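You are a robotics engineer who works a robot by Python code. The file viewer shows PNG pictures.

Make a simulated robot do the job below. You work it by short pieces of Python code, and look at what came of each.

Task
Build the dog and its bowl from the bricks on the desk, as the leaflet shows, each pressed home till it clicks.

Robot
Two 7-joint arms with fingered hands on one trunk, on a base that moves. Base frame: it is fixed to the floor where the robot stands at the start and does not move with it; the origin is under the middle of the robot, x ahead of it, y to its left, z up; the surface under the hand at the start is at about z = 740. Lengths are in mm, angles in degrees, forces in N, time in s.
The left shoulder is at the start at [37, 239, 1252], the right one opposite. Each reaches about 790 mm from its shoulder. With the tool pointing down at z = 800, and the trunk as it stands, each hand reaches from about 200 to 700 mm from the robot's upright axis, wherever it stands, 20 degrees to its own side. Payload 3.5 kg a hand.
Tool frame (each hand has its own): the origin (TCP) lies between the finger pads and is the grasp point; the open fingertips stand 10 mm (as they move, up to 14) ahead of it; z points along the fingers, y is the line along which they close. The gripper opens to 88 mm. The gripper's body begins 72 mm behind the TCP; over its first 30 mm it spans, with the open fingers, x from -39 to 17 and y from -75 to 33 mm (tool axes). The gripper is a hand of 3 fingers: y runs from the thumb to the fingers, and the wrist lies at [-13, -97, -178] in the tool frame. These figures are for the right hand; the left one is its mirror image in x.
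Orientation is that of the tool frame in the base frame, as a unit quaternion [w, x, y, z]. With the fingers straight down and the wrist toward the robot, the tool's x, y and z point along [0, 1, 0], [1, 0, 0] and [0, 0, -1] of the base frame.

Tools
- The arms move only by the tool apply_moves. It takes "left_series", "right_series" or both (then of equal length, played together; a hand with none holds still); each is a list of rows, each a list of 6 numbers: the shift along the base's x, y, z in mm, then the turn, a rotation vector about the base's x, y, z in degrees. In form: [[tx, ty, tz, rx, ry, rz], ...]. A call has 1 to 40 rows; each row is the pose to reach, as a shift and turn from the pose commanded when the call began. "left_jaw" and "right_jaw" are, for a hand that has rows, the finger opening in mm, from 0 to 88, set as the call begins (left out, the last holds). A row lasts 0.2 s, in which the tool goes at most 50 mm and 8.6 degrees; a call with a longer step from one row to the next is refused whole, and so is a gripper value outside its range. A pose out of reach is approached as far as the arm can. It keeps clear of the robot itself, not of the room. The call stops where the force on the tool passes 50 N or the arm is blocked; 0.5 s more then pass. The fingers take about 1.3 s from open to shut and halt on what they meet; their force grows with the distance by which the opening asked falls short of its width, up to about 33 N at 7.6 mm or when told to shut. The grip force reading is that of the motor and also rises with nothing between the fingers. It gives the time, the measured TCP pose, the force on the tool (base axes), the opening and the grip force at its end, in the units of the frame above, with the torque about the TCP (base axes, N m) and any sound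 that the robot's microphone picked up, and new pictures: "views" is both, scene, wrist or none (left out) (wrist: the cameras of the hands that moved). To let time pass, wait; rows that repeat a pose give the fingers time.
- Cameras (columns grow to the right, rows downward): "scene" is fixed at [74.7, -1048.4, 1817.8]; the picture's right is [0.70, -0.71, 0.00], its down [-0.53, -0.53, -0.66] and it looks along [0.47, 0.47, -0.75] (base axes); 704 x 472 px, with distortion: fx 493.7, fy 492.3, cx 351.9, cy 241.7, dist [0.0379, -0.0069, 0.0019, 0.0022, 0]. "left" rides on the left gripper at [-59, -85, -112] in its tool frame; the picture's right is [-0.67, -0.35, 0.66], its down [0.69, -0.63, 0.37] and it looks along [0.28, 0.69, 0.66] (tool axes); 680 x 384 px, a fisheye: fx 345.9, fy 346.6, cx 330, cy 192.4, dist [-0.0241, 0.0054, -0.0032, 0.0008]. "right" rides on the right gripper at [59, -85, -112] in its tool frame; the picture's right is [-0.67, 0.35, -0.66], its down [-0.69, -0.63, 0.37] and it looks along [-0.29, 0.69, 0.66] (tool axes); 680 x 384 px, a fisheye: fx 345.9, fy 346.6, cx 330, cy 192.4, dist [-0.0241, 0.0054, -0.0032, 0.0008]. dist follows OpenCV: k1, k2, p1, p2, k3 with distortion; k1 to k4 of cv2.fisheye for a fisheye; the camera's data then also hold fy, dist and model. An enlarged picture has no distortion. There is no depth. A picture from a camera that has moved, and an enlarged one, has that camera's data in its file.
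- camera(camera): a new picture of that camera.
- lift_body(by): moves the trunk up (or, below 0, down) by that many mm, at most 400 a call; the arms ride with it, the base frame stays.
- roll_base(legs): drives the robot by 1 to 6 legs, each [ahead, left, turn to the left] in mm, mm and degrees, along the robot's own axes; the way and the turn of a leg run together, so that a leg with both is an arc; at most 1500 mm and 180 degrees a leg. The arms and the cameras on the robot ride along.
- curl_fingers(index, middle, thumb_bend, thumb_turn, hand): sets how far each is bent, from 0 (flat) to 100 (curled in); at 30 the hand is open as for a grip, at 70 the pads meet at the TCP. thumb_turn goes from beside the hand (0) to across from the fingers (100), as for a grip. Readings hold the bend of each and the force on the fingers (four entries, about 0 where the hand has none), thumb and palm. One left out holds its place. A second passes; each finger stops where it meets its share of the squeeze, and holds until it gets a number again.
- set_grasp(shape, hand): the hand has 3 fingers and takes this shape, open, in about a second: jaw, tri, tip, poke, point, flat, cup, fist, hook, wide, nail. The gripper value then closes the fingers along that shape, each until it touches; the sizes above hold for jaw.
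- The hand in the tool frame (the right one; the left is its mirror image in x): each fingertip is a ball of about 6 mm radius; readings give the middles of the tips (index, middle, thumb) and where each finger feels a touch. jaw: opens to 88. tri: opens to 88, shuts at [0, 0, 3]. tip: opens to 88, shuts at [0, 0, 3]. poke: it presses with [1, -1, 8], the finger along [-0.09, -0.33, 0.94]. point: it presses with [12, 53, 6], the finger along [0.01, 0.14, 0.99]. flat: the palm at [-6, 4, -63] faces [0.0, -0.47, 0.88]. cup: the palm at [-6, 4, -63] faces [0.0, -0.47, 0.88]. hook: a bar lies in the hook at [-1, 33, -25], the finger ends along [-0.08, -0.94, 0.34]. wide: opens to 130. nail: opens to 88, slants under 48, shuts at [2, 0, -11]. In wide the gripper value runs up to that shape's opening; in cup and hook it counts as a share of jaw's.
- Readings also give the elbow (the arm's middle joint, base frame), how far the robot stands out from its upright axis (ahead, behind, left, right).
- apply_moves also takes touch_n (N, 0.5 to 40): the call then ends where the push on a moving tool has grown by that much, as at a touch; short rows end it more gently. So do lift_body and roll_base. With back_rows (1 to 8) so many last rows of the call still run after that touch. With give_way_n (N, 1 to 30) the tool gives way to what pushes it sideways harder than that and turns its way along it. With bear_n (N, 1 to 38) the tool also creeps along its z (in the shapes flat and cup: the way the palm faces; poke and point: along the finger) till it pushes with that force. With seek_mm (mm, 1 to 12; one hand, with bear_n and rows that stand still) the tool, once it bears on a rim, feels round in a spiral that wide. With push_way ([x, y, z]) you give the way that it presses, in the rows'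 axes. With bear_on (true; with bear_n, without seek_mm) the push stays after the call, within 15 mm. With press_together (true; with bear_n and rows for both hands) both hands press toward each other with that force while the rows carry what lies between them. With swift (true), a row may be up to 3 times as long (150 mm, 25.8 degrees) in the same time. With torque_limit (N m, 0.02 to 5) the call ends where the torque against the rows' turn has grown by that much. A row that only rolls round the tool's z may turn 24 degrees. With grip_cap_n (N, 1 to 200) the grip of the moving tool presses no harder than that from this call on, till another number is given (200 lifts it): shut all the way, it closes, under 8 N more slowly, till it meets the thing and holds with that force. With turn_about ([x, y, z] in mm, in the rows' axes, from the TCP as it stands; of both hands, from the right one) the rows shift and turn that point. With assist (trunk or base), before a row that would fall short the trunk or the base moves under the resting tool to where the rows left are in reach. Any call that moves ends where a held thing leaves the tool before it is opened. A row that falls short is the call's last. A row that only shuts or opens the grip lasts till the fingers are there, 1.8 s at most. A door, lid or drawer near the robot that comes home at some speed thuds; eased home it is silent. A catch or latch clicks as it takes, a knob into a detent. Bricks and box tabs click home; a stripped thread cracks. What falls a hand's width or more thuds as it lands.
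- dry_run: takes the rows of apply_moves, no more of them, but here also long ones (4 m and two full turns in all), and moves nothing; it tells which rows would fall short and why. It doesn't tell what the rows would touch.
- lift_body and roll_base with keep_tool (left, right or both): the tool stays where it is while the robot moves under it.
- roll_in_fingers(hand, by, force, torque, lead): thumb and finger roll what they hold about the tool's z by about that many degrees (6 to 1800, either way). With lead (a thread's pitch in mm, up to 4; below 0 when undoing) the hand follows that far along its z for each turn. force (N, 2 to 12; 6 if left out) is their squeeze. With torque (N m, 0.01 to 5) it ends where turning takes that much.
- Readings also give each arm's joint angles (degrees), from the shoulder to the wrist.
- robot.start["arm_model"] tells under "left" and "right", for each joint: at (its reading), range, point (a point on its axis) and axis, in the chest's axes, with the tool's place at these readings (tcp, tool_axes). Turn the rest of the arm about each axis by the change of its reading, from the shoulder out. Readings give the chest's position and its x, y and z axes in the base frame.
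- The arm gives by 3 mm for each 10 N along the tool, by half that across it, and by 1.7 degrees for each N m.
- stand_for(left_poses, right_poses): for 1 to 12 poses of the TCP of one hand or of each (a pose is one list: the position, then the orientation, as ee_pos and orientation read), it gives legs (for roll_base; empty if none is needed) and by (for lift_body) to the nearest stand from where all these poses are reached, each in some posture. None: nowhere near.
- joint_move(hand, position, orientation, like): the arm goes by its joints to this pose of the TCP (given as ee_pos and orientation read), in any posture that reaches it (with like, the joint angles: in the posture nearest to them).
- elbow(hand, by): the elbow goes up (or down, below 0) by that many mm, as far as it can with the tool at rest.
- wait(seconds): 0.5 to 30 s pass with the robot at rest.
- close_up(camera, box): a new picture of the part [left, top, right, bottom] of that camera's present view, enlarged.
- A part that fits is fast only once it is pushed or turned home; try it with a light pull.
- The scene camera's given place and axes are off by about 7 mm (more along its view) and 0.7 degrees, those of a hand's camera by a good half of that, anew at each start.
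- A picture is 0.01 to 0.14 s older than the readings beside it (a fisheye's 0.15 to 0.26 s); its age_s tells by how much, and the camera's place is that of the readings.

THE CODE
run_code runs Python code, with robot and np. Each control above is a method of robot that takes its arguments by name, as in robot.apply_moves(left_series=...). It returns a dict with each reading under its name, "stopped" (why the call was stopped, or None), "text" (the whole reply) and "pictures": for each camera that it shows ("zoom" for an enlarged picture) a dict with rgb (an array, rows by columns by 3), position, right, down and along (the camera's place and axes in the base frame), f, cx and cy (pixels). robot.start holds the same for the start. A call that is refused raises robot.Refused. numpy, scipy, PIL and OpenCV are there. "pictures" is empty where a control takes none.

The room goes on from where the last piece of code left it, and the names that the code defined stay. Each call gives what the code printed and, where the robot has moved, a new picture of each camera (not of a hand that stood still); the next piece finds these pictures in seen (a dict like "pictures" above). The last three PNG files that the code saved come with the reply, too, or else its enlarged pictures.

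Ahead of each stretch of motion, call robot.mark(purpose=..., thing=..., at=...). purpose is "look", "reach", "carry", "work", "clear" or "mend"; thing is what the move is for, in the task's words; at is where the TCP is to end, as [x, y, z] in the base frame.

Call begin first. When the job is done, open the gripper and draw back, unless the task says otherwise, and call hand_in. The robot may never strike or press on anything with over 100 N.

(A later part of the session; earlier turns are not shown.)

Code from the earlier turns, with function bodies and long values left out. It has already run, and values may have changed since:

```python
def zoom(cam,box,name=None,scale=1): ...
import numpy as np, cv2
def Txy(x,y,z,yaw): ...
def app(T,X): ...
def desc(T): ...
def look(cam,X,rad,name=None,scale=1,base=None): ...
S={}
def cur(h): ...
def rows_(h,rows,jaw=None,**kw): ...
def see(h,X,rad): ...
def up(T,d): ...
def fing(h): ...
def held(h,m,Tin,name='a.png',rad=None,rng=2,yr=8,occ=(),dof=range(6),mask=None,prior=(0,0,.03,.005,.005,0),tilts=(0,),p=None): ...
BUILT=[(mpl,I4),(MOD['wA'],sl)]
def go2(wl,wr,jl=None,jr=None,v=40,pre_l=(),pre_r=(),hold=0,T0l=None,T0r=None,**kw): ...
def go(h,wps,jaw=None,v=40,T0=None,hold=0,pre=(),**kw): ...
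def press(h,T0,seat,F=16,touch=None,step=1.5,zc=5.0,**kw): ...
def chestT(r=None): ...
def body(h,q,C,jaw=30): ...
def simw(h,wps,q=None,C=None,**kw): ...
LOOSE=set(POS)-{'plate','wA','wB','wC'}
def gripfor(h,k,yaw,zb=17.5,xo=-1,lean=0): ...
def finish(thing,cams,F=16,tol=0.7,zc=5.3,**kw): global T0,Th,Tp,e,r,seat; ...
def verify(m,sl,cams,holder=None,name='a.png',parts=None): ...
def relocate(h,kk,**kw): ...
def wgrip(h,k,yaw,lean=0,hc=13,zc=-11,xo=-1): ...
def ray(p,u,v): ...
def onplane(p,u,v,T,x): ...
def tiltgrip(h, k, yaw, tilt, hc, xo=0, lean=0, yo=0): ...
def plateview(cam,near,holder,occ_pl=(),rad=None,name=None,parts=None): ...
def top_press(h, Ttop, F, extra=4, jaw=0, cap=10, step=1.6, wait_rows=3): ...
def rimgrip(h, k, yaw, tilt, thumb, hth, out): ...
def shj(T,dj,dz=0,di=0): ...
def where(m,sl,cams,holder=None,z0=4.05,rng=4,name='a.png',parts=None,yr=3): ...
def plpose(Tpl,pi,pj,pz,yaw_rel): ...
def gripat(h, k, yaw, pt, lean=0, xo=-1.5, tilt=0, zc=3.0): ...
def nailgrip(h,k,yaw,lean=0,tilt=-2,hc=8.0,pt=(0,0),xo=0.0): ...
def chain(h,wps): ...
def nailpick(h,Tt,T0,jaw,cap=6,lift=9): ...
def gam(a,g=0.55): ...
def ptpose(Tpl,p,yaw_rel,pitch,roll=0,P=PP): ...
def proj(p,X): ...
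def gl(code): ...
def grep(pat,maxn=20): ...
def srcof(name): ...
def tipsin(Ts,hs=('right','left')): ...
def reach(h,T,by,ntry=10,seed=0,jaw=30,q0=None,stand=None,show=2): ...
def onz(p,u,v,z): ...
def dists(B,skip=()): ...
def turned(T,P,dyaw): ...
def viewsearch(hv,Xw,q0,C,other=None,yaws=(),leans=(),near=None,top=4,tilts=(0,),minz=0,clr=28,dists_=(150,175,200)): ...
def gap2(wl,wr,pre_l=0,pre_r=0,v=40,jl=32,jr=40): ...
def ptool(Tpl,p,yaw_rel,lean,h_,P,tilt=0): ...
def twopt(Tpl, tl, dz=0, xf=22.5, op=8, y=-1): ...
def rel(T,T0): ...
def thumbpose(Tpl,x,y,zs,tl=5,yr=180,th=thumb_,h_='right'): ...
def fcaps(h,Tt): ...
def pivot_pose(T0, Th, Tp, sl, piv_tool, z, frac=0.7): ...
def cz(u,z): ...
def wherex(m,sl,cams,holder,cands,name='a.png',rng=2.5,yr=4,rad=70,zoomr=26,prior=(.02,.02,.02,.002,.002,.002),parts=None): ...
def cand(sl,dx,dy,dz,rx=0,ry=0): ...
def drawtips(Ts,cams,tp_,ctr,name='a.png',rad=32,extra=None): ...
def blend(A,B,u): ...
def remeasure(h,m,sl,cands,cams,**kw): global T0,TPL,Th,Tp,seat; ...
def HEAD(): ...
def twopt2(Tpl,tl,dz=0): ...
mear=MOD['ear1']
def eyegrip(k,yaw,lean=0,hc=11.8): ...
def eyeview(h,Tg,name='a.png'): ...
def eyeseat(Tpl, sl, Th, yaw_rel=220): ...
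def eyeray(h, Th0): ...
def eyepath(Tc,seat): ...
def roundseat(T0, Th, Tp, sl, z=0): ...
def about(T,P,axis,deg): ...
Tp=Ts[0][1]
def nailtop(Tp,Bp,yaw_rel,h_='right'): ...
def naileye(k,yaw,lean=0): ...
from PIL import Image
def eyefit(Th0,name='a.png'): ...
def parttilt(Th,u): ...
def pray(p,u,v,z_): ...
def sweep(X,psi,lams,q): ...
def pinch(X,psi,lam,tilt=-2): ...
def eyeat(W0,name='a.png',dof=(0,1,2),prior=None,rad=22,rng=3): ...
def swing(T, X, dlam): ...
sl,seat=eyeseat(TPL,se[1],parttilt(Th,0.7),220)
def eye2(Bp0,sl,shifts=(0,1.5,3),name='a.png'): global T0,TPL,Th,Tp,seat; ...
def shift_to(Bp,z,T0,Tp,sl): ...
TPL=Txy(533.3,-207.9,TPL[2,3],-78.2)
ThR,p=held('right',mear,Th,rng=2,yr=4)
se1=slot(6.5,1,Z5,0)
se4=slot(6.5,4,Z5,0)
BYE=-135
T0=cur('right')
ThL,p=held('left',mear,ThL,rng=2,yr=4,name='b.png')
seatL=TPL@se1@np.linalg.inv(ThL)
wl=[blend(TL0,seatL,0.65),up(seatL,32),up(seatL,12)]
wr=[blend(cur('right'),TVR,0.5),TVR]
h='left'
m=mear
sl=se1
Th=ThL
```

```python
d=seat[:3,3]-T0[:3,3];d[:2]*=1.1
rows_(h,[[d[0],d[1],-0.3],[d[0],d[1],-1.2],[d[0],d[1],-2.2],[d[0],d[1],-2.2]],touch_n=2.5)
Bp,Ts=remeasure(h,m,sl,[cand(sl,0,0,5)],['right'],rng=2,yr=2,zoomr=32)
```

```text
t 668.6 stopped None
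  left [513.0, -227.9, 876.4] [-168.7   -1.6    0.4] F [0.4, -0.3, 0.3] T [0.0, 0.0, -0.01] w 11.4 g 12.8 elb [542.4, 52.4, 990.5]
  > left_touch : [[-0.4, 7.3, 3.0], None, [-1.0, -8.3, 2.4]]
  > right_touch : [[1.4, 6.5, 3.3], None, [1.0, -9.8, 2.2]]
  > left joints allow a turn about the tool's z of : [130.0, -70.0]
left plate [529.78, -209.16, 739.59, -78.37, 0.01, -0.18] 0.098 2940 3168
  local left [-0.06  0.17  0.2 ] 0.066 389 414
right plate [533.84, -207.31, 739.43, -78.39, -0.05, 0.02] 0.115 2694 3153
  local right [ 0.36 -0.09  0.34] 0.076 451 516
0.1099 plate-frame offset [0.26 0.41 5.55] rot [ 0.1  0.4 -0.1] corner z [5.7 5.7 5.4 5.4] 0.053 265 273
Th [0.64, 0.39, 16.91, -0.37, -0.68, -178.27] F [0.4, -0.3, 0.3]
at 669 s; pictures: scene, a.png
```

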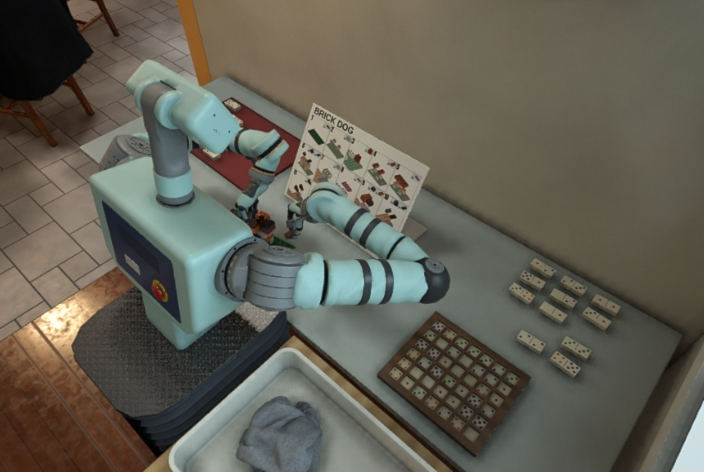

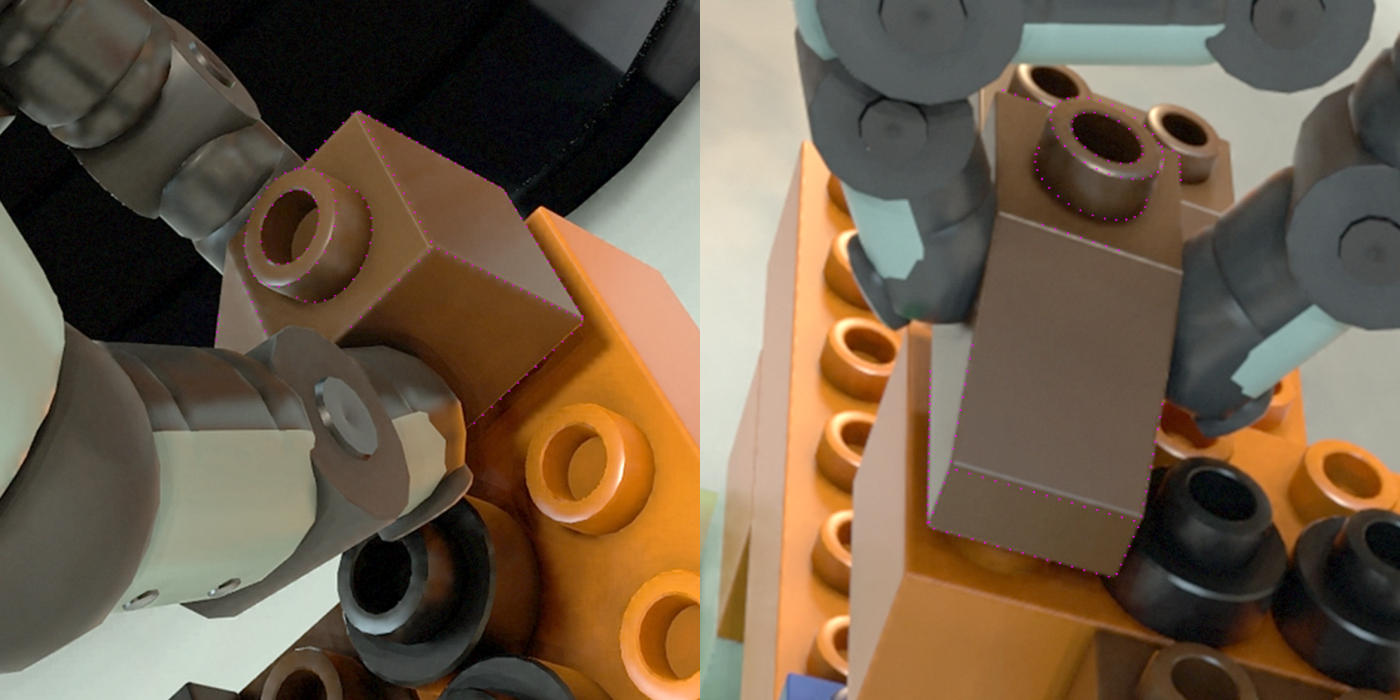

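```python
robot.mark(purpose='work',thing='press home: first ear',at=[float(v) for v in seat[:3,3].round()])
r=press(h,T0,seat,F=12,touch=15,step=1.2)
Bp,Ts=remeasure(h,m,sl,[cand(sl,0,0,0.5),cand(sl,0,0,3)],['right'],rng=1.5,yr=2,zoomr=32);fing(h)
```

```text
t 671.5 stopped stopped in row 11 (left hand): the force on the tool changed by as much as was asked; the commanded pose now lies on the row's line, as far along as the tool got
  left [510.8, -227.6, 871.3] [-168.6   -1.7    1.1] F [0.3, -0.4, 3.1] T [0.0, -0.01, 0.03] w 11.6 g 11.4 elb [538.1, 52.4, 987.4]
  > left_touch : [[-1.3, 6.8, 2.7], None, [-0.9, -7.7, 2.2]]
  > right_touch : [[0.9, 7.6, 3.1], None, [0.2, -9.0, 3.0]]
  > left joints allow a turn about the tool's z of : [130.0, -70.0]
  > stopped in row 11 (left hand) : the force on the tool changed by as much as was asked; the commanded pose now lies on the row's line, as far along as the tool got
left plate [529.18, -208.27, 740.33, -78.45, 0.04, -0.07] 0.095 2750 2962
  local left [ 0.03 -0.01 -0.01] 0.067 327 343
right plate [533.7, -206.92, 739.84, -78.55, -0.07, 0.12] 0.113 2595 3105
  local right [ 0.43 -0.07  0.36] 0.08 391 458
0.1088 plate-frame offset [ 0.23 -0.19  0.95] rot [-0.3 -2.3  0.5] corner z [0.3 0.3 1.6 1.6] 0.062 255 263
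0.0696 plate-frame offset [-0.76  2.11  3.26] rot [ 0.2 -2.6  0.8] corner z [2.5 2.6 3.9 4. ] 0.084 187 294
Th [1.23, 0.82, 16.55, -0.75, 1.41, -178.6] F [0.3, -0.4, 3.1]
  tips [[0.0, 9.8, 3.6], [7.0, -2.2, -49.3], [-1.0, -11.6, 2.0]] touch [[-1.3, 6.8, 2.7], None, [-0.9, -7.7, 2.2]] ff [11.2, 0.0, 0.0, 0.1, 11.6, 0.1] bend [66.0, 100.0, 64.0, 100.0]
at 672 s; pictures: scene, left, a.png
```

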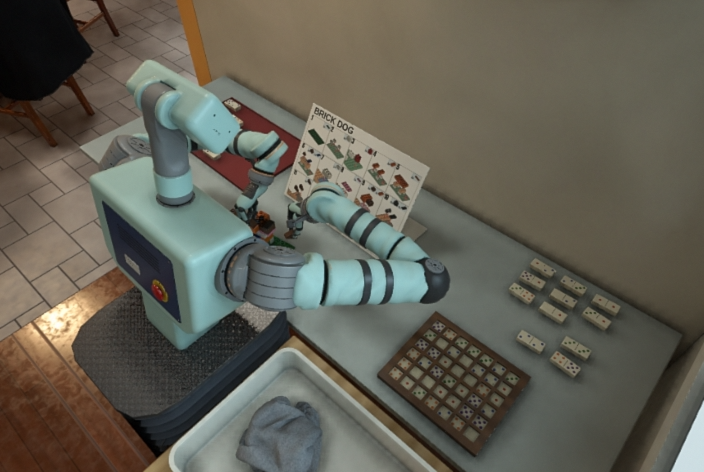

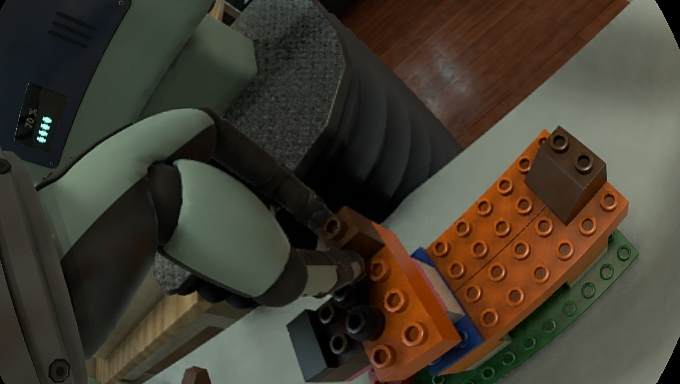

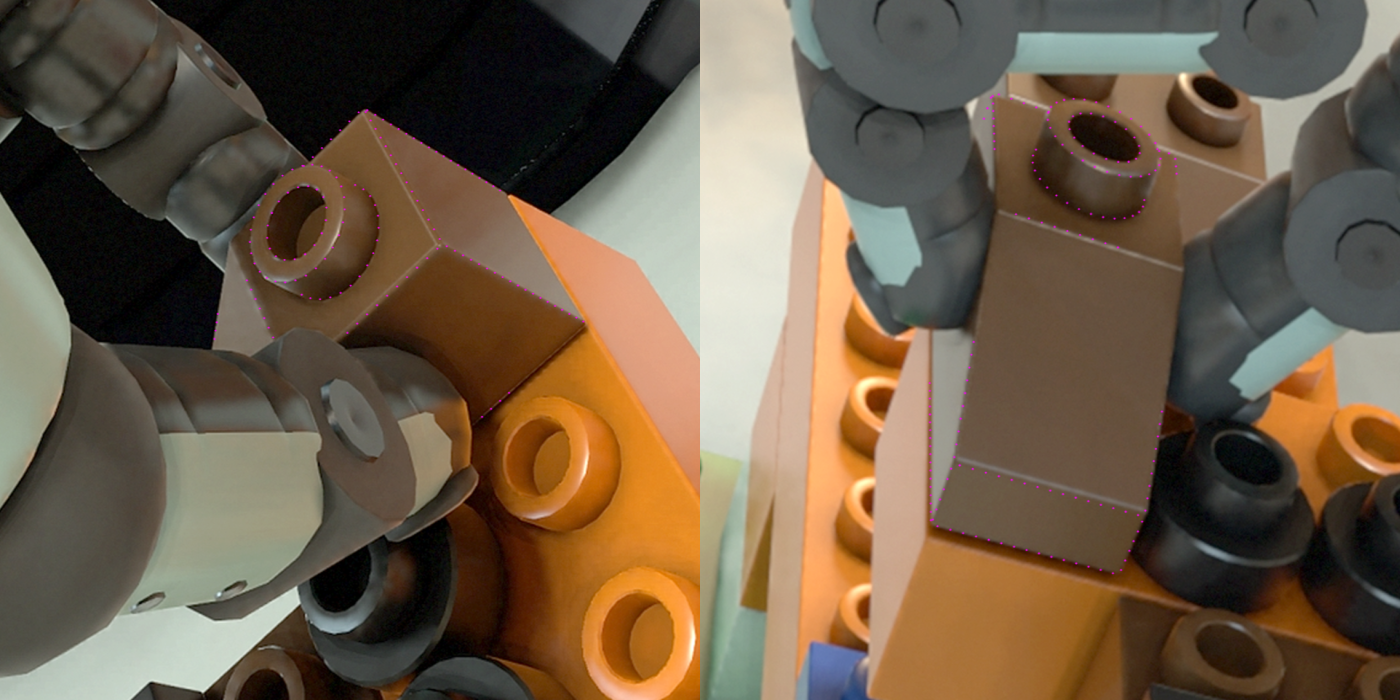

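```python
ex=Tp[:3,0];ey=Tp[:3,1]
rw=[[*(ex*1.2*u+[0,0,-8.0*u])[:3],*(ey*3.0*u)] for u in np.linspace(0.125,1,8)]
r=rows_(h,rw,touch_n=20,grip_cap_n=18)
Bp,Ts=remeasure(h,m,sl,[cand(sl,0,0,0.3)],['right'],rng=1.5,yr=2,zoomr=32);fing(h)
```

```text
t 673.9 stopped stopped in row 8 (left hand): the force on the tool changed by as much as was asked; the commanded pose now lies on the row's line, as far along as the tool got
  left [512.1, -228.6, 869.9] [-168.5   -1.6   -1.5] F [2.0, -0.3, 3.1] T [0.01, -0.04, -0.01] w 11.7 g 18.2 elb [546.0, 48.9, 993.0]
  > left_touch : [[-1.0, 7.0, 3.1], None, [-0.3, -9.3, 2.9]]
  > right_touch : [[1.3, 7.8, 2.8], None, [1.5, -9.6, 2.6]]
  > left joints allow a turn about the tool's z of : [140.0, -70.0]
  > stopped in row 8 (left hand) : the force on the tool changed by as much as was asked; the commanded pose now lies on the row's line, as far along as the tool got
left plate [530.45, -210.17, 738.86, -78.4, -0.07, -0.02] 0.098 2799 3017
  local left [-0.02  0.06  0.11] 0.067 323 344
right plate [534.68, -207.96, 739.92, -78.47, -0.05, 0.17] 0.116 2521 3032
  local right [ 0.48 -0.09  0.39] 0.079 372 434
0.1028 plate-frame offset [ 0.19 -0.14  0.51] rot [ 0.1 -0.6  0.9] corner z [0.3 0.4 0.6 0.7] 0.063 231 257
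Th [2.04, 0.76, 16.38, -1.18, 2.28, -178.27] F [2.0, -0.3, 3.1]
  tips [[0.0, 9.8, 3.6], [7.0, -2.2, -49.3], [-1.0, -11.6, 2.0]] touch [[-1.0, 7.0, 3.1], None, [-0.3, -9.3, 2.9]] ff [16.4, 0.0, 0.1, 0.1, 20.4, 0.0] bend [66.0, 100.0, 64.0, 100.0]
at 674 s; pictures: scene, a.png
```

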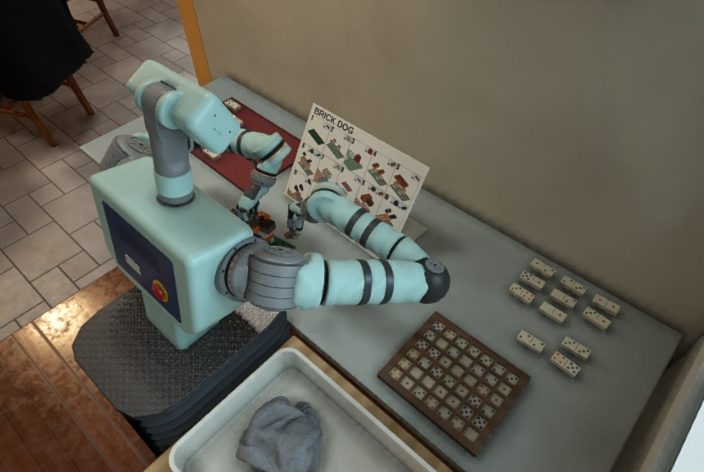

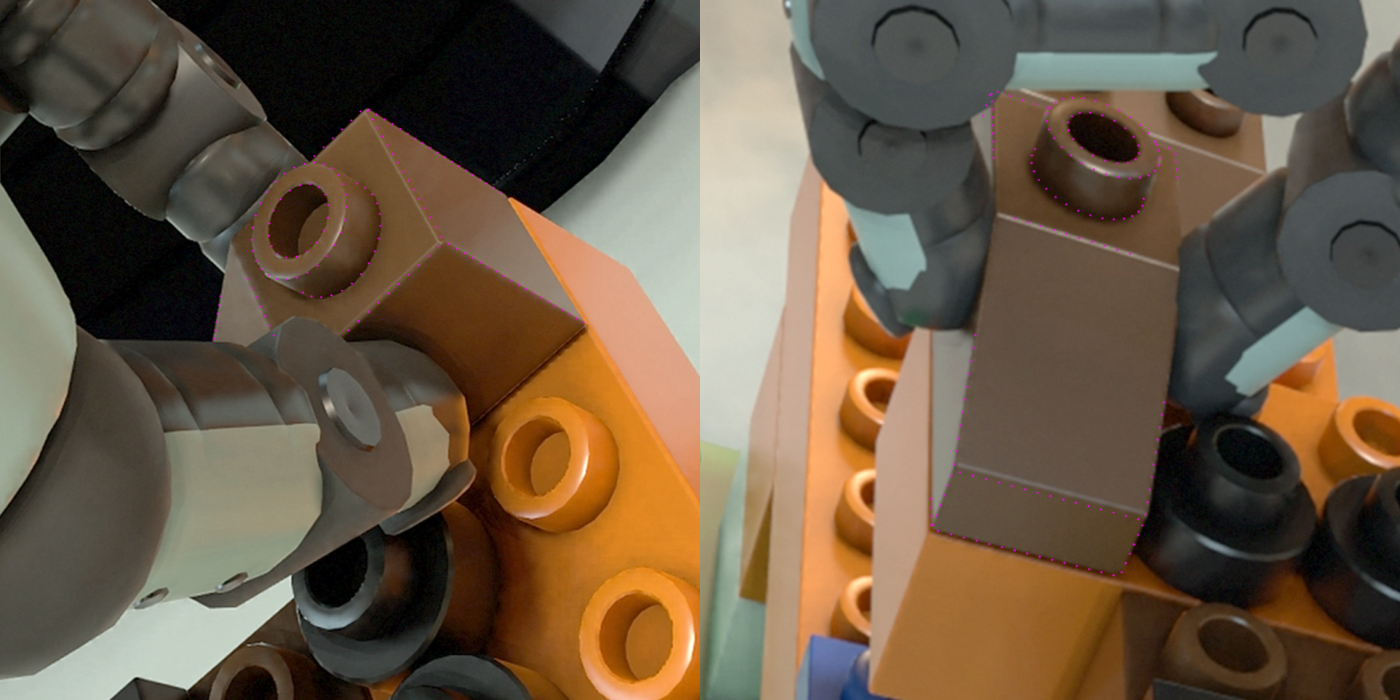

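```python
print(app(np.linalg.inv(Th),[-0.9,-0.5,2.8]))
rows_(h,[[0,0,0.8],[0,0,1.2],[0,0,2.2],[0,0,3.4],[0,0,3.6]],jaw=18)
Bp,Ts=remeasure(h,m,sl,[cand(sl,0,0,0.5)],['right'],rng=1.5,yr=2,zoomr=32);fing(h)
print(app(np.linalg.inv(Th),np.array(S['left_fingertips'])[[0,2]]).round(1))
```

```text
[-2.37322788  1.73516507 13.63856149]
t 675.5 stopped None
  left [510.8, -228.7, 873.5] [-168.5   -1.6   -1.5] F [-0.4, 0.2, 0.2] T [0.02, -0.01, 0.03] w 17.5 g 0.0 elb [546.5, 49.6, 994.9]
  > right_touch : [[0.9, 7.4, 3.4], None, [0.5, -8.6, 2.9]]
  > left joints allow a turn about the tool's z of : [140.0, -70.0]
left plate [530.12, -208.95, 739.2, -78.51, -0.02, -0.15] 0.094 2690 2887
  local left [-0.02  0.09  0.06] 0.063 324 343
right plate [534.53, -207.96, 739.59, -78.55, -0.04, 0.11] 0.121 2651 3138
  local right [ 0.3  -0.06  0.27] 0.071 397 460
0.1086 plate-frame offset [ 0.12 -0.09  0.59] rot [ 1.7 -1.   0.6] corner z [0.1 0.5 0.6 1.1] 0.062 276 288
Th [2.45, -0.44, 18.85, -0.72, 2.69, -176.67] F [-0.4, 0.2, 0.2]
  tips [[-1.3, 13.1, 3.3], [7.0, -2.2, -49.3], [-1.0, -15.4, 1.5]] touch [[-1.0, 7.0, 3.1], None, [-0.3, -9.3, 2.9]] ff [0.0, 0.0, 0.0, 0.1, 0.1, 0.1] bend [63.0, 100.0, 60.0, 100.0]
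[[ -3.2 -12.6  16.5]
 [ -2.4  16.   16.6]]
at 675 s; pictures: scene, left, a.png
```

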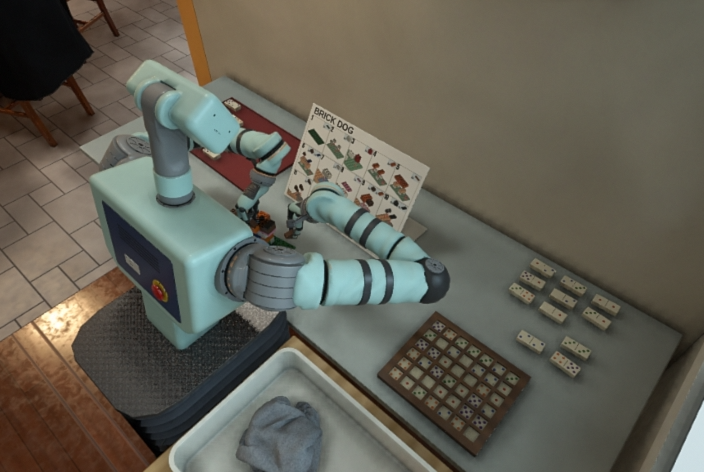

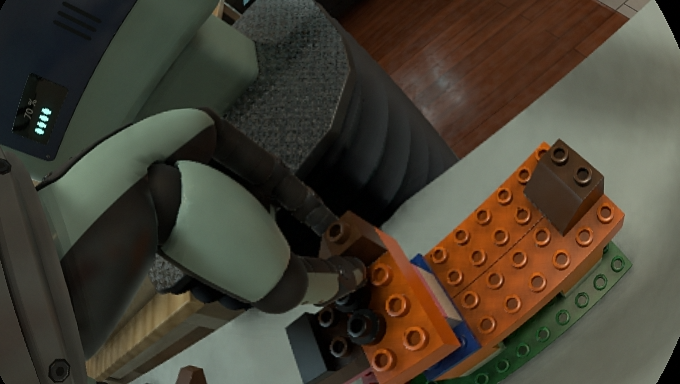

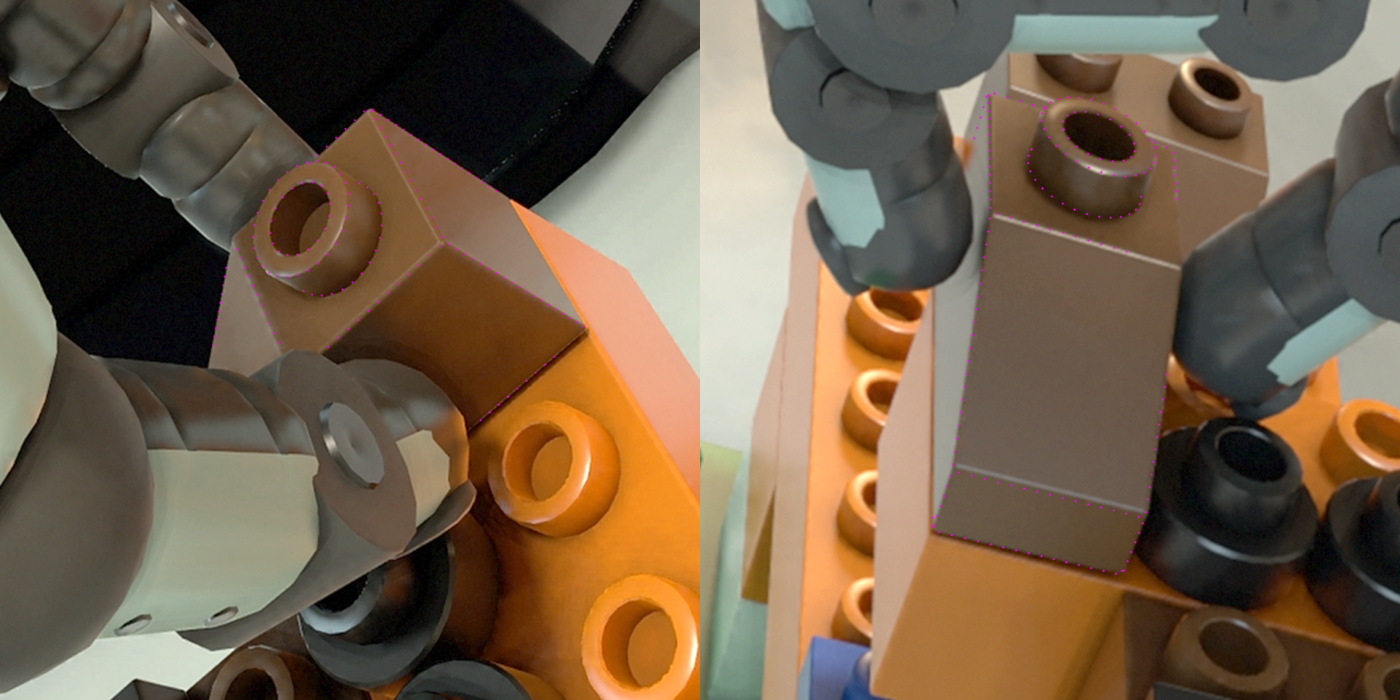

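```python
ex=Tp[:3,0];ey=Tp[:3,1]
rows_(h,[list(ex*0.8-ey*0.5)]*2,jaw=0,grip_cap_n=18);fing(h)
rw=[[*(ex*0.6*u+[0,0,-9.0*u])[:3],*(ey*1.0*u)] for u in np.linspace(0.125,1,8)]
r=rows_(h,rw,touch_n=21)
Bp,Ts=remeasure(h,m,sl,[cand(sl,0,0,0.3)],['right'],rng=1.5,yr=2,zoomr=32);fing(h)
```

```text
t 676.6 stopped None
  left [511.4, -229.2, 872.3] [-168.5   -1.7   -1.6] F [-0.2, -0.2, 0.3] T [0.02, -0.02, 0.01] w 10.7 g 17.8 elb [546.8, 45.2, 994.5]
  > left_touch : [[-1.6, 7.0, 3.0], None, [0.2, -8.8, 1.4]]
  > right_touch : [[0.1, 7.1, 3.6], None, [0.7, -8.5, 2.9]]
  > left joints allow a turn about the tool's z of : [140.0, -70.0]
  tips [[-0.9, 10.1, 3.5], [7.1, -2.7, -44.5], [0.3, -11.6, 1.7]] touch [[-1.6, 7.0, 3.0], None, [0.2, -8.8, 1.4]] ff [17.3, 0.0, 0.1, 0.0, 17.4, 0.1] bend [66.0, 97.0, 64.0, 100.0]
t 678.5 stopped None
  left [511.5, -230.1, 869.6] [-168.5   -1.9   -2.5] F [1.2, 3.4, 18.0] T [-0.01, -0.08, -0.01] w 11.3 g 17.8 elb [550.5, 48.1, 993.7]
  > left_touch : [[0.2, 7.5, 2.7], None, [0.3, -9.9, 4.3]]
  > right_touch : [[1.2, 6.9, 3.4], None, [1.0, -9.1, 2.3]]
  > left joints allow a turn about the tool's z of : [140.0, -70.0]
  > heard : click
left plate [530.24, -209.2, 739.53, -79.73, 0.45, 0.14] 0.128 2657 2996
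  local left [-0.05 -0.09  0.09] 0.062 322 340
right plate [535.27, -208.78, 739.62, -79.43, -0.01, 0.29] 0.148 2408 2979
  local right [ 0.83 -0.35  0.44] 0.076 385 441
0.1068 plate-frame offset [ 0.15 -0.16 -0.01] rot [ 0.5 -0.2  0.5] corner z [-0.1  0.  -0.   0.1] 0.064 231 239
Th [2.28, 0.01, 16.96, 0.43, 2.49, -177.07] F [1.2, 3.4, 18.0]
  tips [[-0.9, 10.1, 3.5], [6.9, -3.2, -49.2], [-0.6, -12.5, 1.4]] touch [[0.2, 7.5, 2.7], None, [0.3, -9.9, 4.3]] ff [19.7, 0.0, 0.0, 0.1, 29.5, 0.1] bend [66.0, 100.0, 63.0, 100.0]
at 679 s; pictures: scene, left, a.png
```

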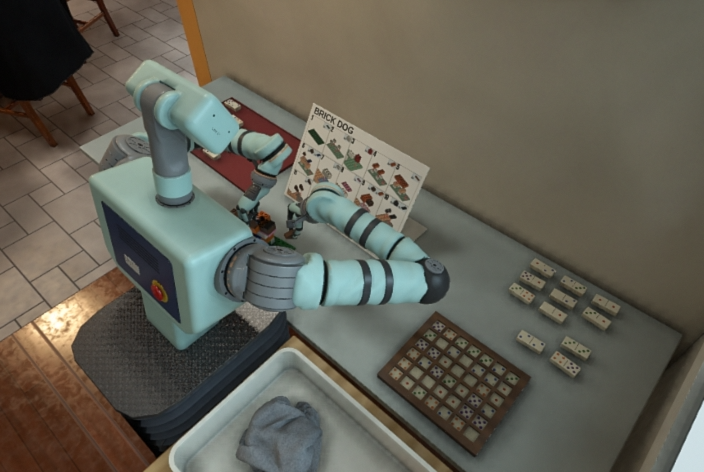

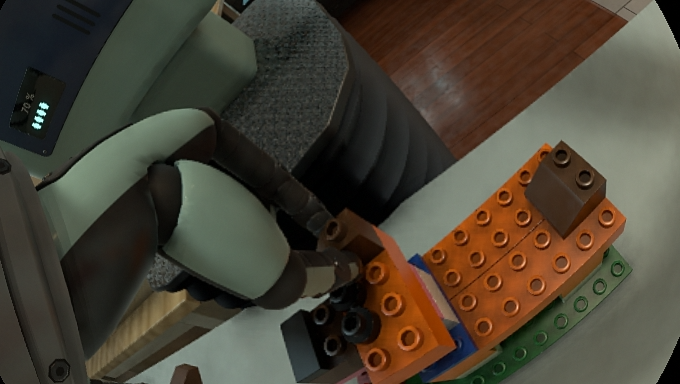

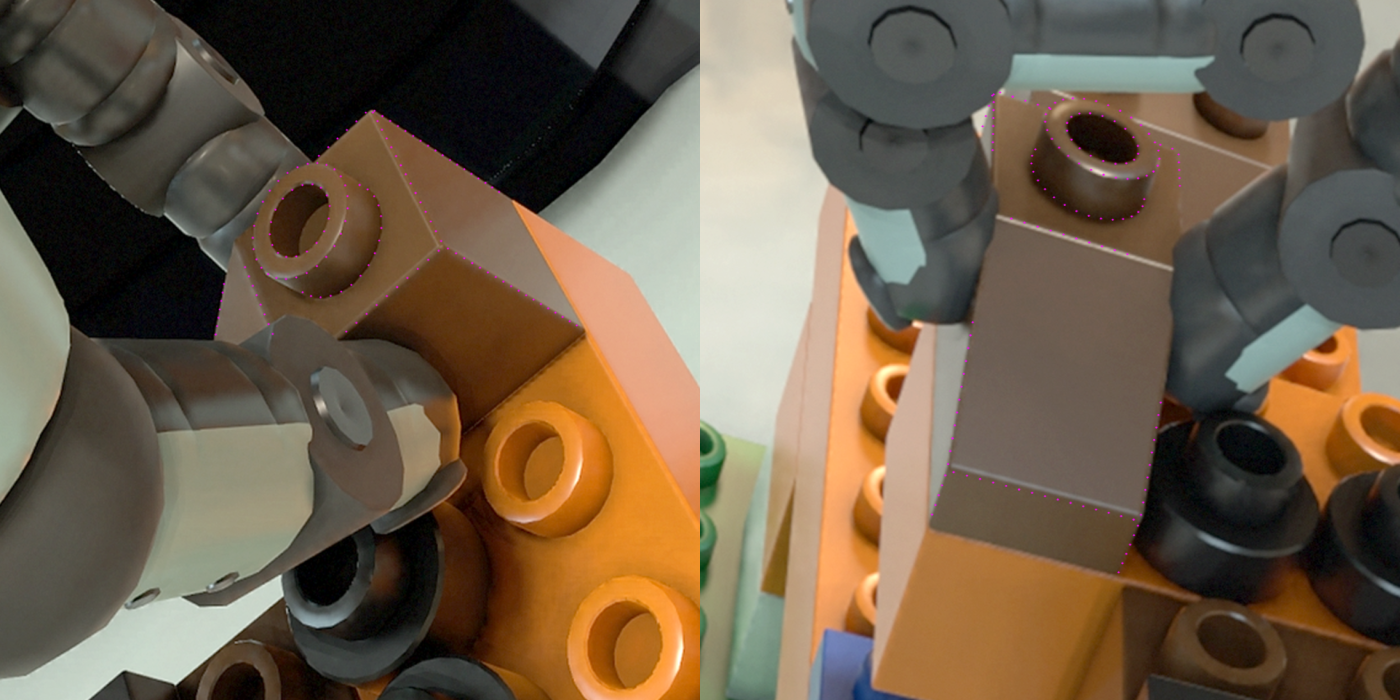

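```python
BUILT.append((mear,se1));LOOSE.discard('ear1')
TPL=Txy(533,-208.8,TPL[2,3],-79.3)
ThR,p=held('right',mear,ThR,rng=2,yr=6,name='b.png')
seatR=TPL@se4@np.linalg.inv(ThR);print(desc(seatR))
C=chestT();qR=reach('right',seatR,BYE,show=1,q0=[97,25,-66,106,134,-80,-60]);Br=body('right',qR,C,20)[0]
out=viewsearch('left',app(TPL@se4,np.array([[0,0,5.]])),np.array(S['left_joint angles'],float),C,other=Br,yaws=(-150,-130,-110,-90,-70,-50),leans=(-15,0,15),tilts=(0,15),near=np.array([520,-110,900]),top=8,minz=835)
```

```text
held: world [552.4, -343.83, 867.48, 159.49, -25.07, 3.26] tool [5.93, -1.14, 17.1, 0.5, 10.37, -176.71] 0.042 106 110 0.0531
[558.88, -217.4, 872.66, -79.39, 10.38, 176.75]
   q [  84.    8.  -65.   79.  151. -118.  -63.] elb [ 624. -499. 1023.] wr [ 667. -216. 1044.] chest 181 {}
[ 608. -133.  853.] [ 27.  74. -25. 128. 106. -65.  16.] (-50, 15, 0, 460, 90, 180, 40, 37, 47, np.float64(-78.0))
[ 605. -127.  860.] [ 34.  72. -29. 121. 125. -77.  -4.] (-70, 15, 0, 400, 90, 205, 37, 40, 37, np.float64(-87.0))
[ 605. -114.  869.] [ 25.  79. -22. 128. 112. -63.  11.] (-50, 15, 0, 460, 90, 205, 40, 47, 51, np.float64(-78.0))
[ 604. -108.  875.] [ 33.  77. -27. 120. 130. -77.  -8.] (-70, 15, 0, 400, 90, 230, 37, 52, 45, np.float64(-87.0))
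[ 635. -155.  853.] [ 41.  65. -34. 115. 121. -80.  -1.] (-70, 15, 0, 460, 90, 180, 40, 57, 38, np.float64(-98.0))
[601. -96. 885.] [ 22.  85. -18. 128. 119. -61.   6.] (-50, 15, 0, 460, 90, 230, 40, 57, 61, np.float64(-78.0))
[ 639. -133.  857.] [ 33.  71. -28. 122. 108. -67.  15.] (-50, 15, 0, 520, 90, 180, 42, 65, 57, np.float64(-91.0))
[ 638. -136.  869.] [ 42.  68. -33. 114. 126. -80.  -3.] (-70, 15, 0, 460, 90, 205, 40, 70, 38, np.float64(-98.0))
at 679 s; pictures: b.png
```

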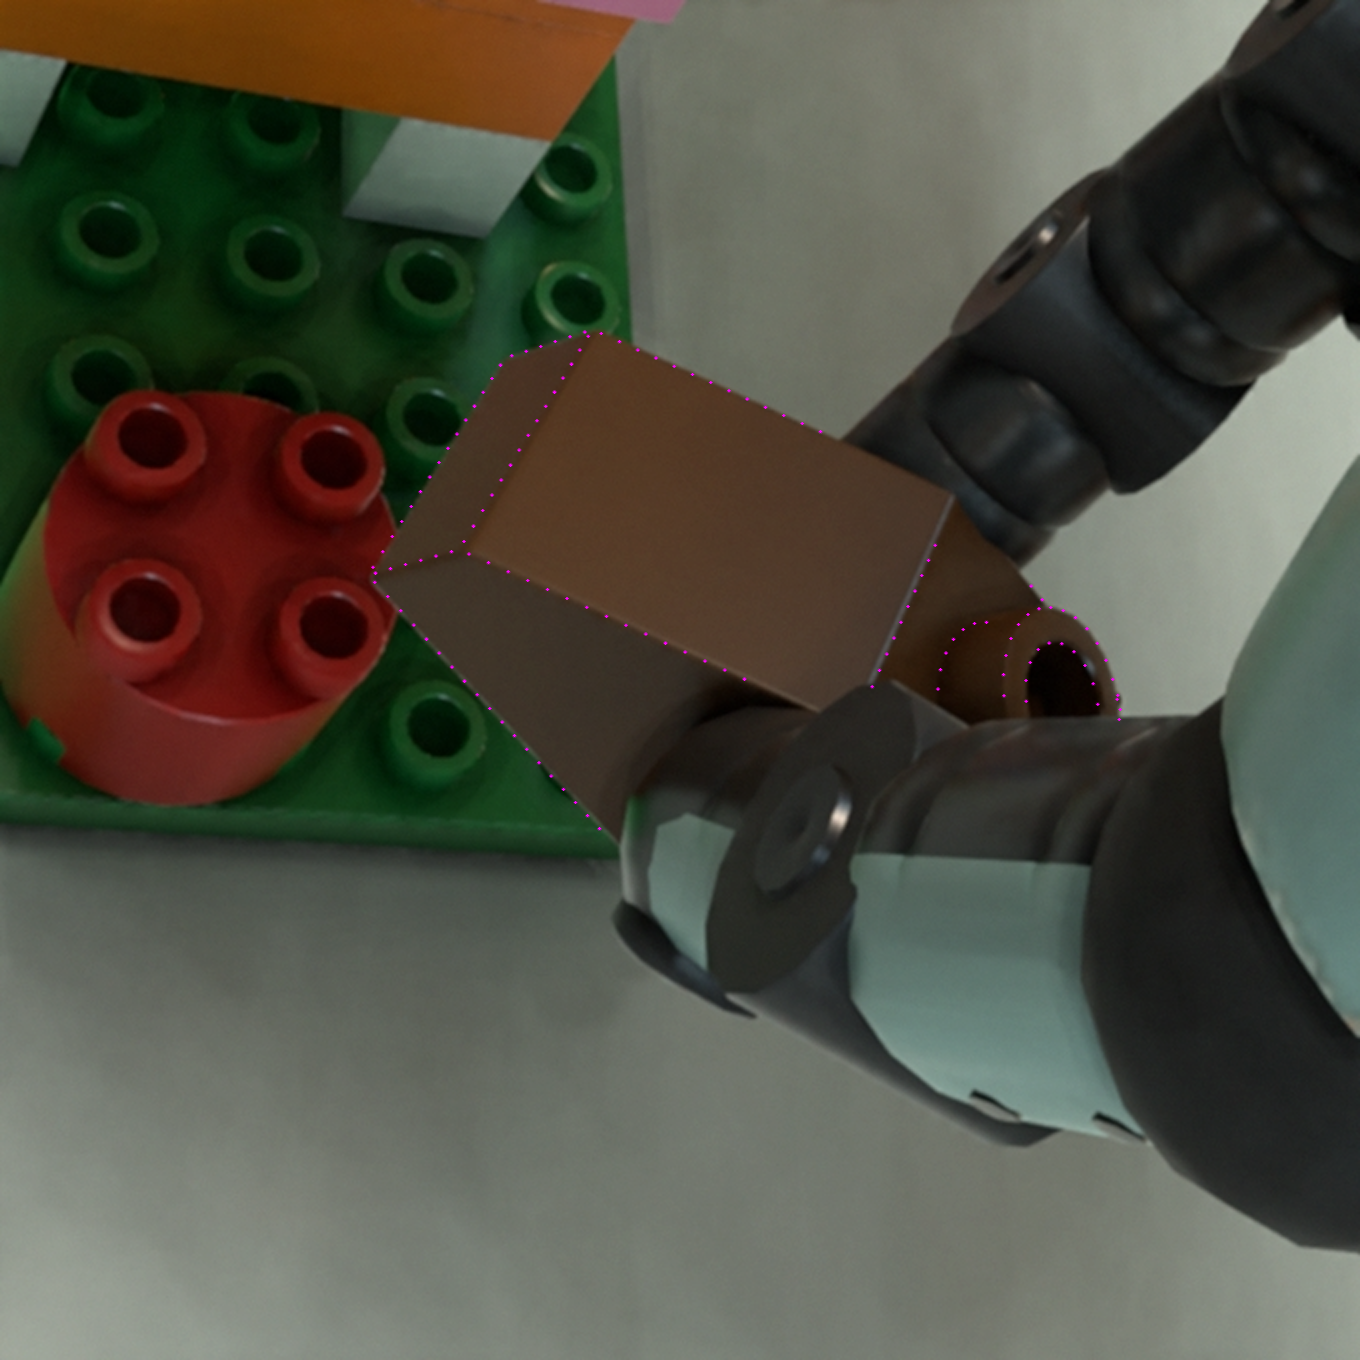

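```python
TVL=out[3][1].copy()
robot.mark(purpose='clear',thing='first ear',at=[float(v) for v in TVL[:3,3].round()])
rows_('left',[[0,0,4],[0,0,6.5],[0,0,7],[0,0,8],[0,0,12],[0,0,20],[0,0,30]],jaw=19)
TL0=cur('left');TR0=cur('right')
wl=[blend(TL0,TVL,0.1),blend(TL0,TVL,0.7),TVL];wl[0][:3,3]=[520,-205,915];wl[1][:3,3]=[575,-125,905]
wr=[blend(TR0,seatR,0.45),blend(TR0,seatR,0.9),up(seatR,30),up(seatR,12)];wr[0][:3,3]=[570,-335,905];wr[1][:3,3]=[572,-255,915]
simw('left',wl,jaw=19);simw('right',wr,jaw=12);gap2(wl,wr,jl=19,jr=12,pre_r=3,v=38)
Bp=verify(mear,se1,['left','right'],holder=None)
```

```text
t 680.4 stopped None
  left [511.3, -229.8, 895.2] [-168.5   -2.    -2.5] F [-0.2, 0.0, -0.4] T [-0.01, 0.01, 0.01] w 17.4 g 0.0 elb [555.1, 46.5, 1014.9]
  > right_touch : [[1.5, 7.0, 2.9], None, [1.5, -9.5, 3.5]]
  > left joints allow a turn about the tool's z of : [130.0, -70.0]
  > heard : pop, click
left ikerr 0.2 elbow [ 398.  177. 1061.] wrist [ 626.    3. 1044.] q [ 36.  80. -32. 121. 131. -73. -10.] {'build': (11, 'finger')}
right ikerr 0.2 elbow [ 626. -499. 1033.] wrist [ 667. -216. 1056.] q [  86.    8.  -65.   79.  152. -118.  -63.] {'build': (9, 'finger')}
gaps [60, 80, 91, 95, 97, 98, 101, 107, 112, 120, 131, 136, 136, 138, 140, 136, 128, 120, 110, 97, 74, 54, 48]
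left plate [529.92, -210.51, 741.25, -79.65, 0.11, 0.25] 0.12 3076 3418
right plate [535.99, -208.27, 739.41, -79.58, -0.04, 0.33] 0.141 2858 3344
verify: xyz [ 0.16 -0.41 -0.15] rot [ 0.73 -0.47  0.49] corner z [-0.38 -0.18 -0.12  0.08] 0.078 270 299
at 680 s; pictures: scene, left, a.png
```

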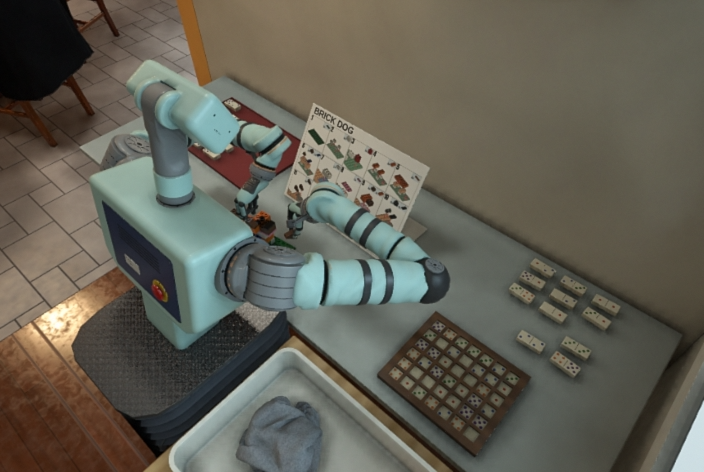

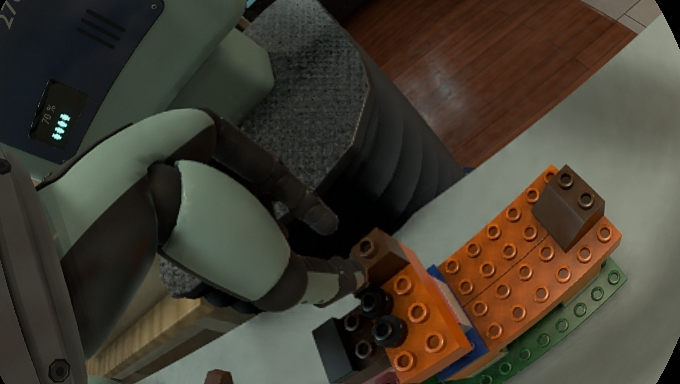

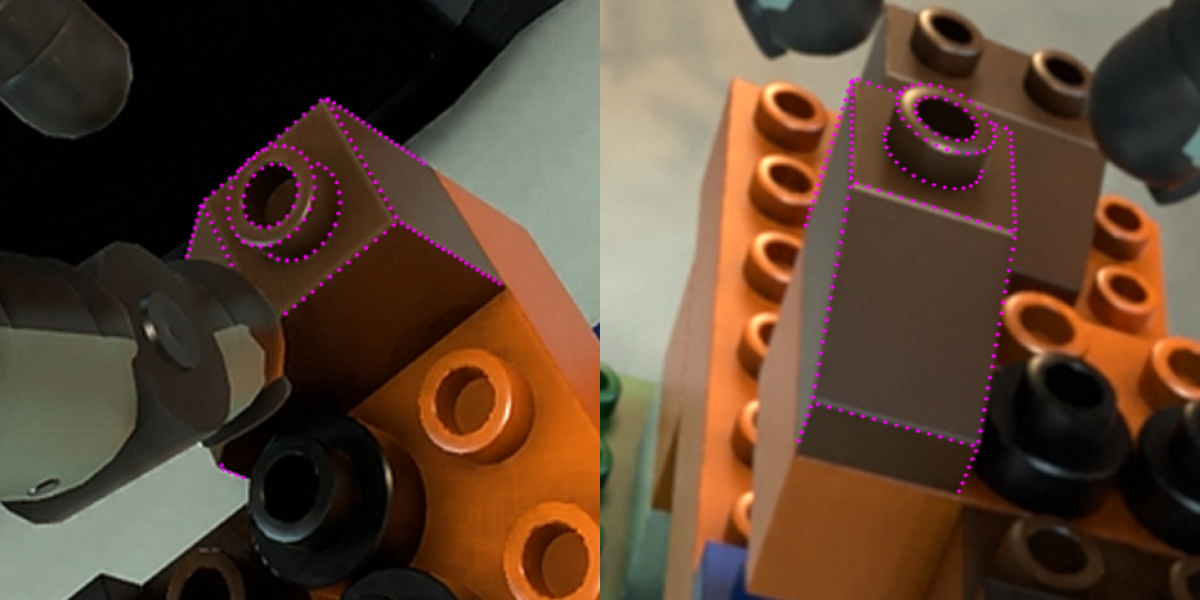

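```python
for i,(m_,T_) in enumerate(BUILT): print(i,m_.kind,m_.nx,m_.ny,round(m_.h,1),desc(T_)[:4])
pl=see('left',app(TPL,[10,0,85]),62);pr=see('right',app(TPL,[20,0,75]),75)
for p_,n_ in((pl,'a.png'),(pr,'b.png')):
    Image.fromarray(cv2.resize(gam(p_['rgb'],.65),None,fx=2,fy=2,interpolation=cv2.INTER_CUBIC)).save(n_)
ps=look('scene',app(TPL,[10,0,70]),110,'c.png',2)
```

```text
0 brick 12 6 6.3 [0.0, 0.0, 0.0, 0.0]
1 brick 2 1 19.2 [16.0, 24.0, 6.3, 0.0]
2 brick 2 1 19.2 [16.0, -24.0, 6.3, 0.0]
3 brick 2 1 19.2 [-64.0, 24.0, 6.3, 0.0]
4 brick 2 1 19.2 [-64.0, -24.0, 6.3, 0.0]
5 round 2 2 19.2 [80.0, 0.0, 6.3, 180.0]
6 brick 4 2 19.2 [-64.0, 0.0, 25.5, 90.0]
7 brick 4 2 19.2 [16.0, 0.0, 25.5, -90.0]
8 brick 8 2 19.2 [-32.0, 16.0, 44.7, 0.0]
9 brick 8 2 19.2 [-32.0, -16.0, 44.7, 0.0]
10 slope 2 2 19.2 [-80.0, 0.0, 63.9, 0.0]
11 brick 4 2 6.3 [16.0, 0.0, 63.9, -90.0]
12 brick 3 2 19.2 [24.0, 0.0, 70.2, 0.0]
13 brick 4 2 6.3 [32.0, 0.0, 89.4, 180.0]
14 brick 4 2 19.2 [16.0, 0.0, 95.7, -90.0]
15 brick 2 2 19.2 [48.0, 0.0, 95.7, 180.0]
16 tile 2 1 6.3 [56.0, 0.0, 114.9, 90.0]
17 round 1 1 6.3 [24.0, -8.0, 114.9, 0.0]
18 round 1 1 6.3 [24.0, 8.0, 114.9, 0.0]
19 slope 2 1 19.2 [16.0, -24.0, 114.9, 0.0]
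at 680 s; pictures: a.png, b.png, c.png
```

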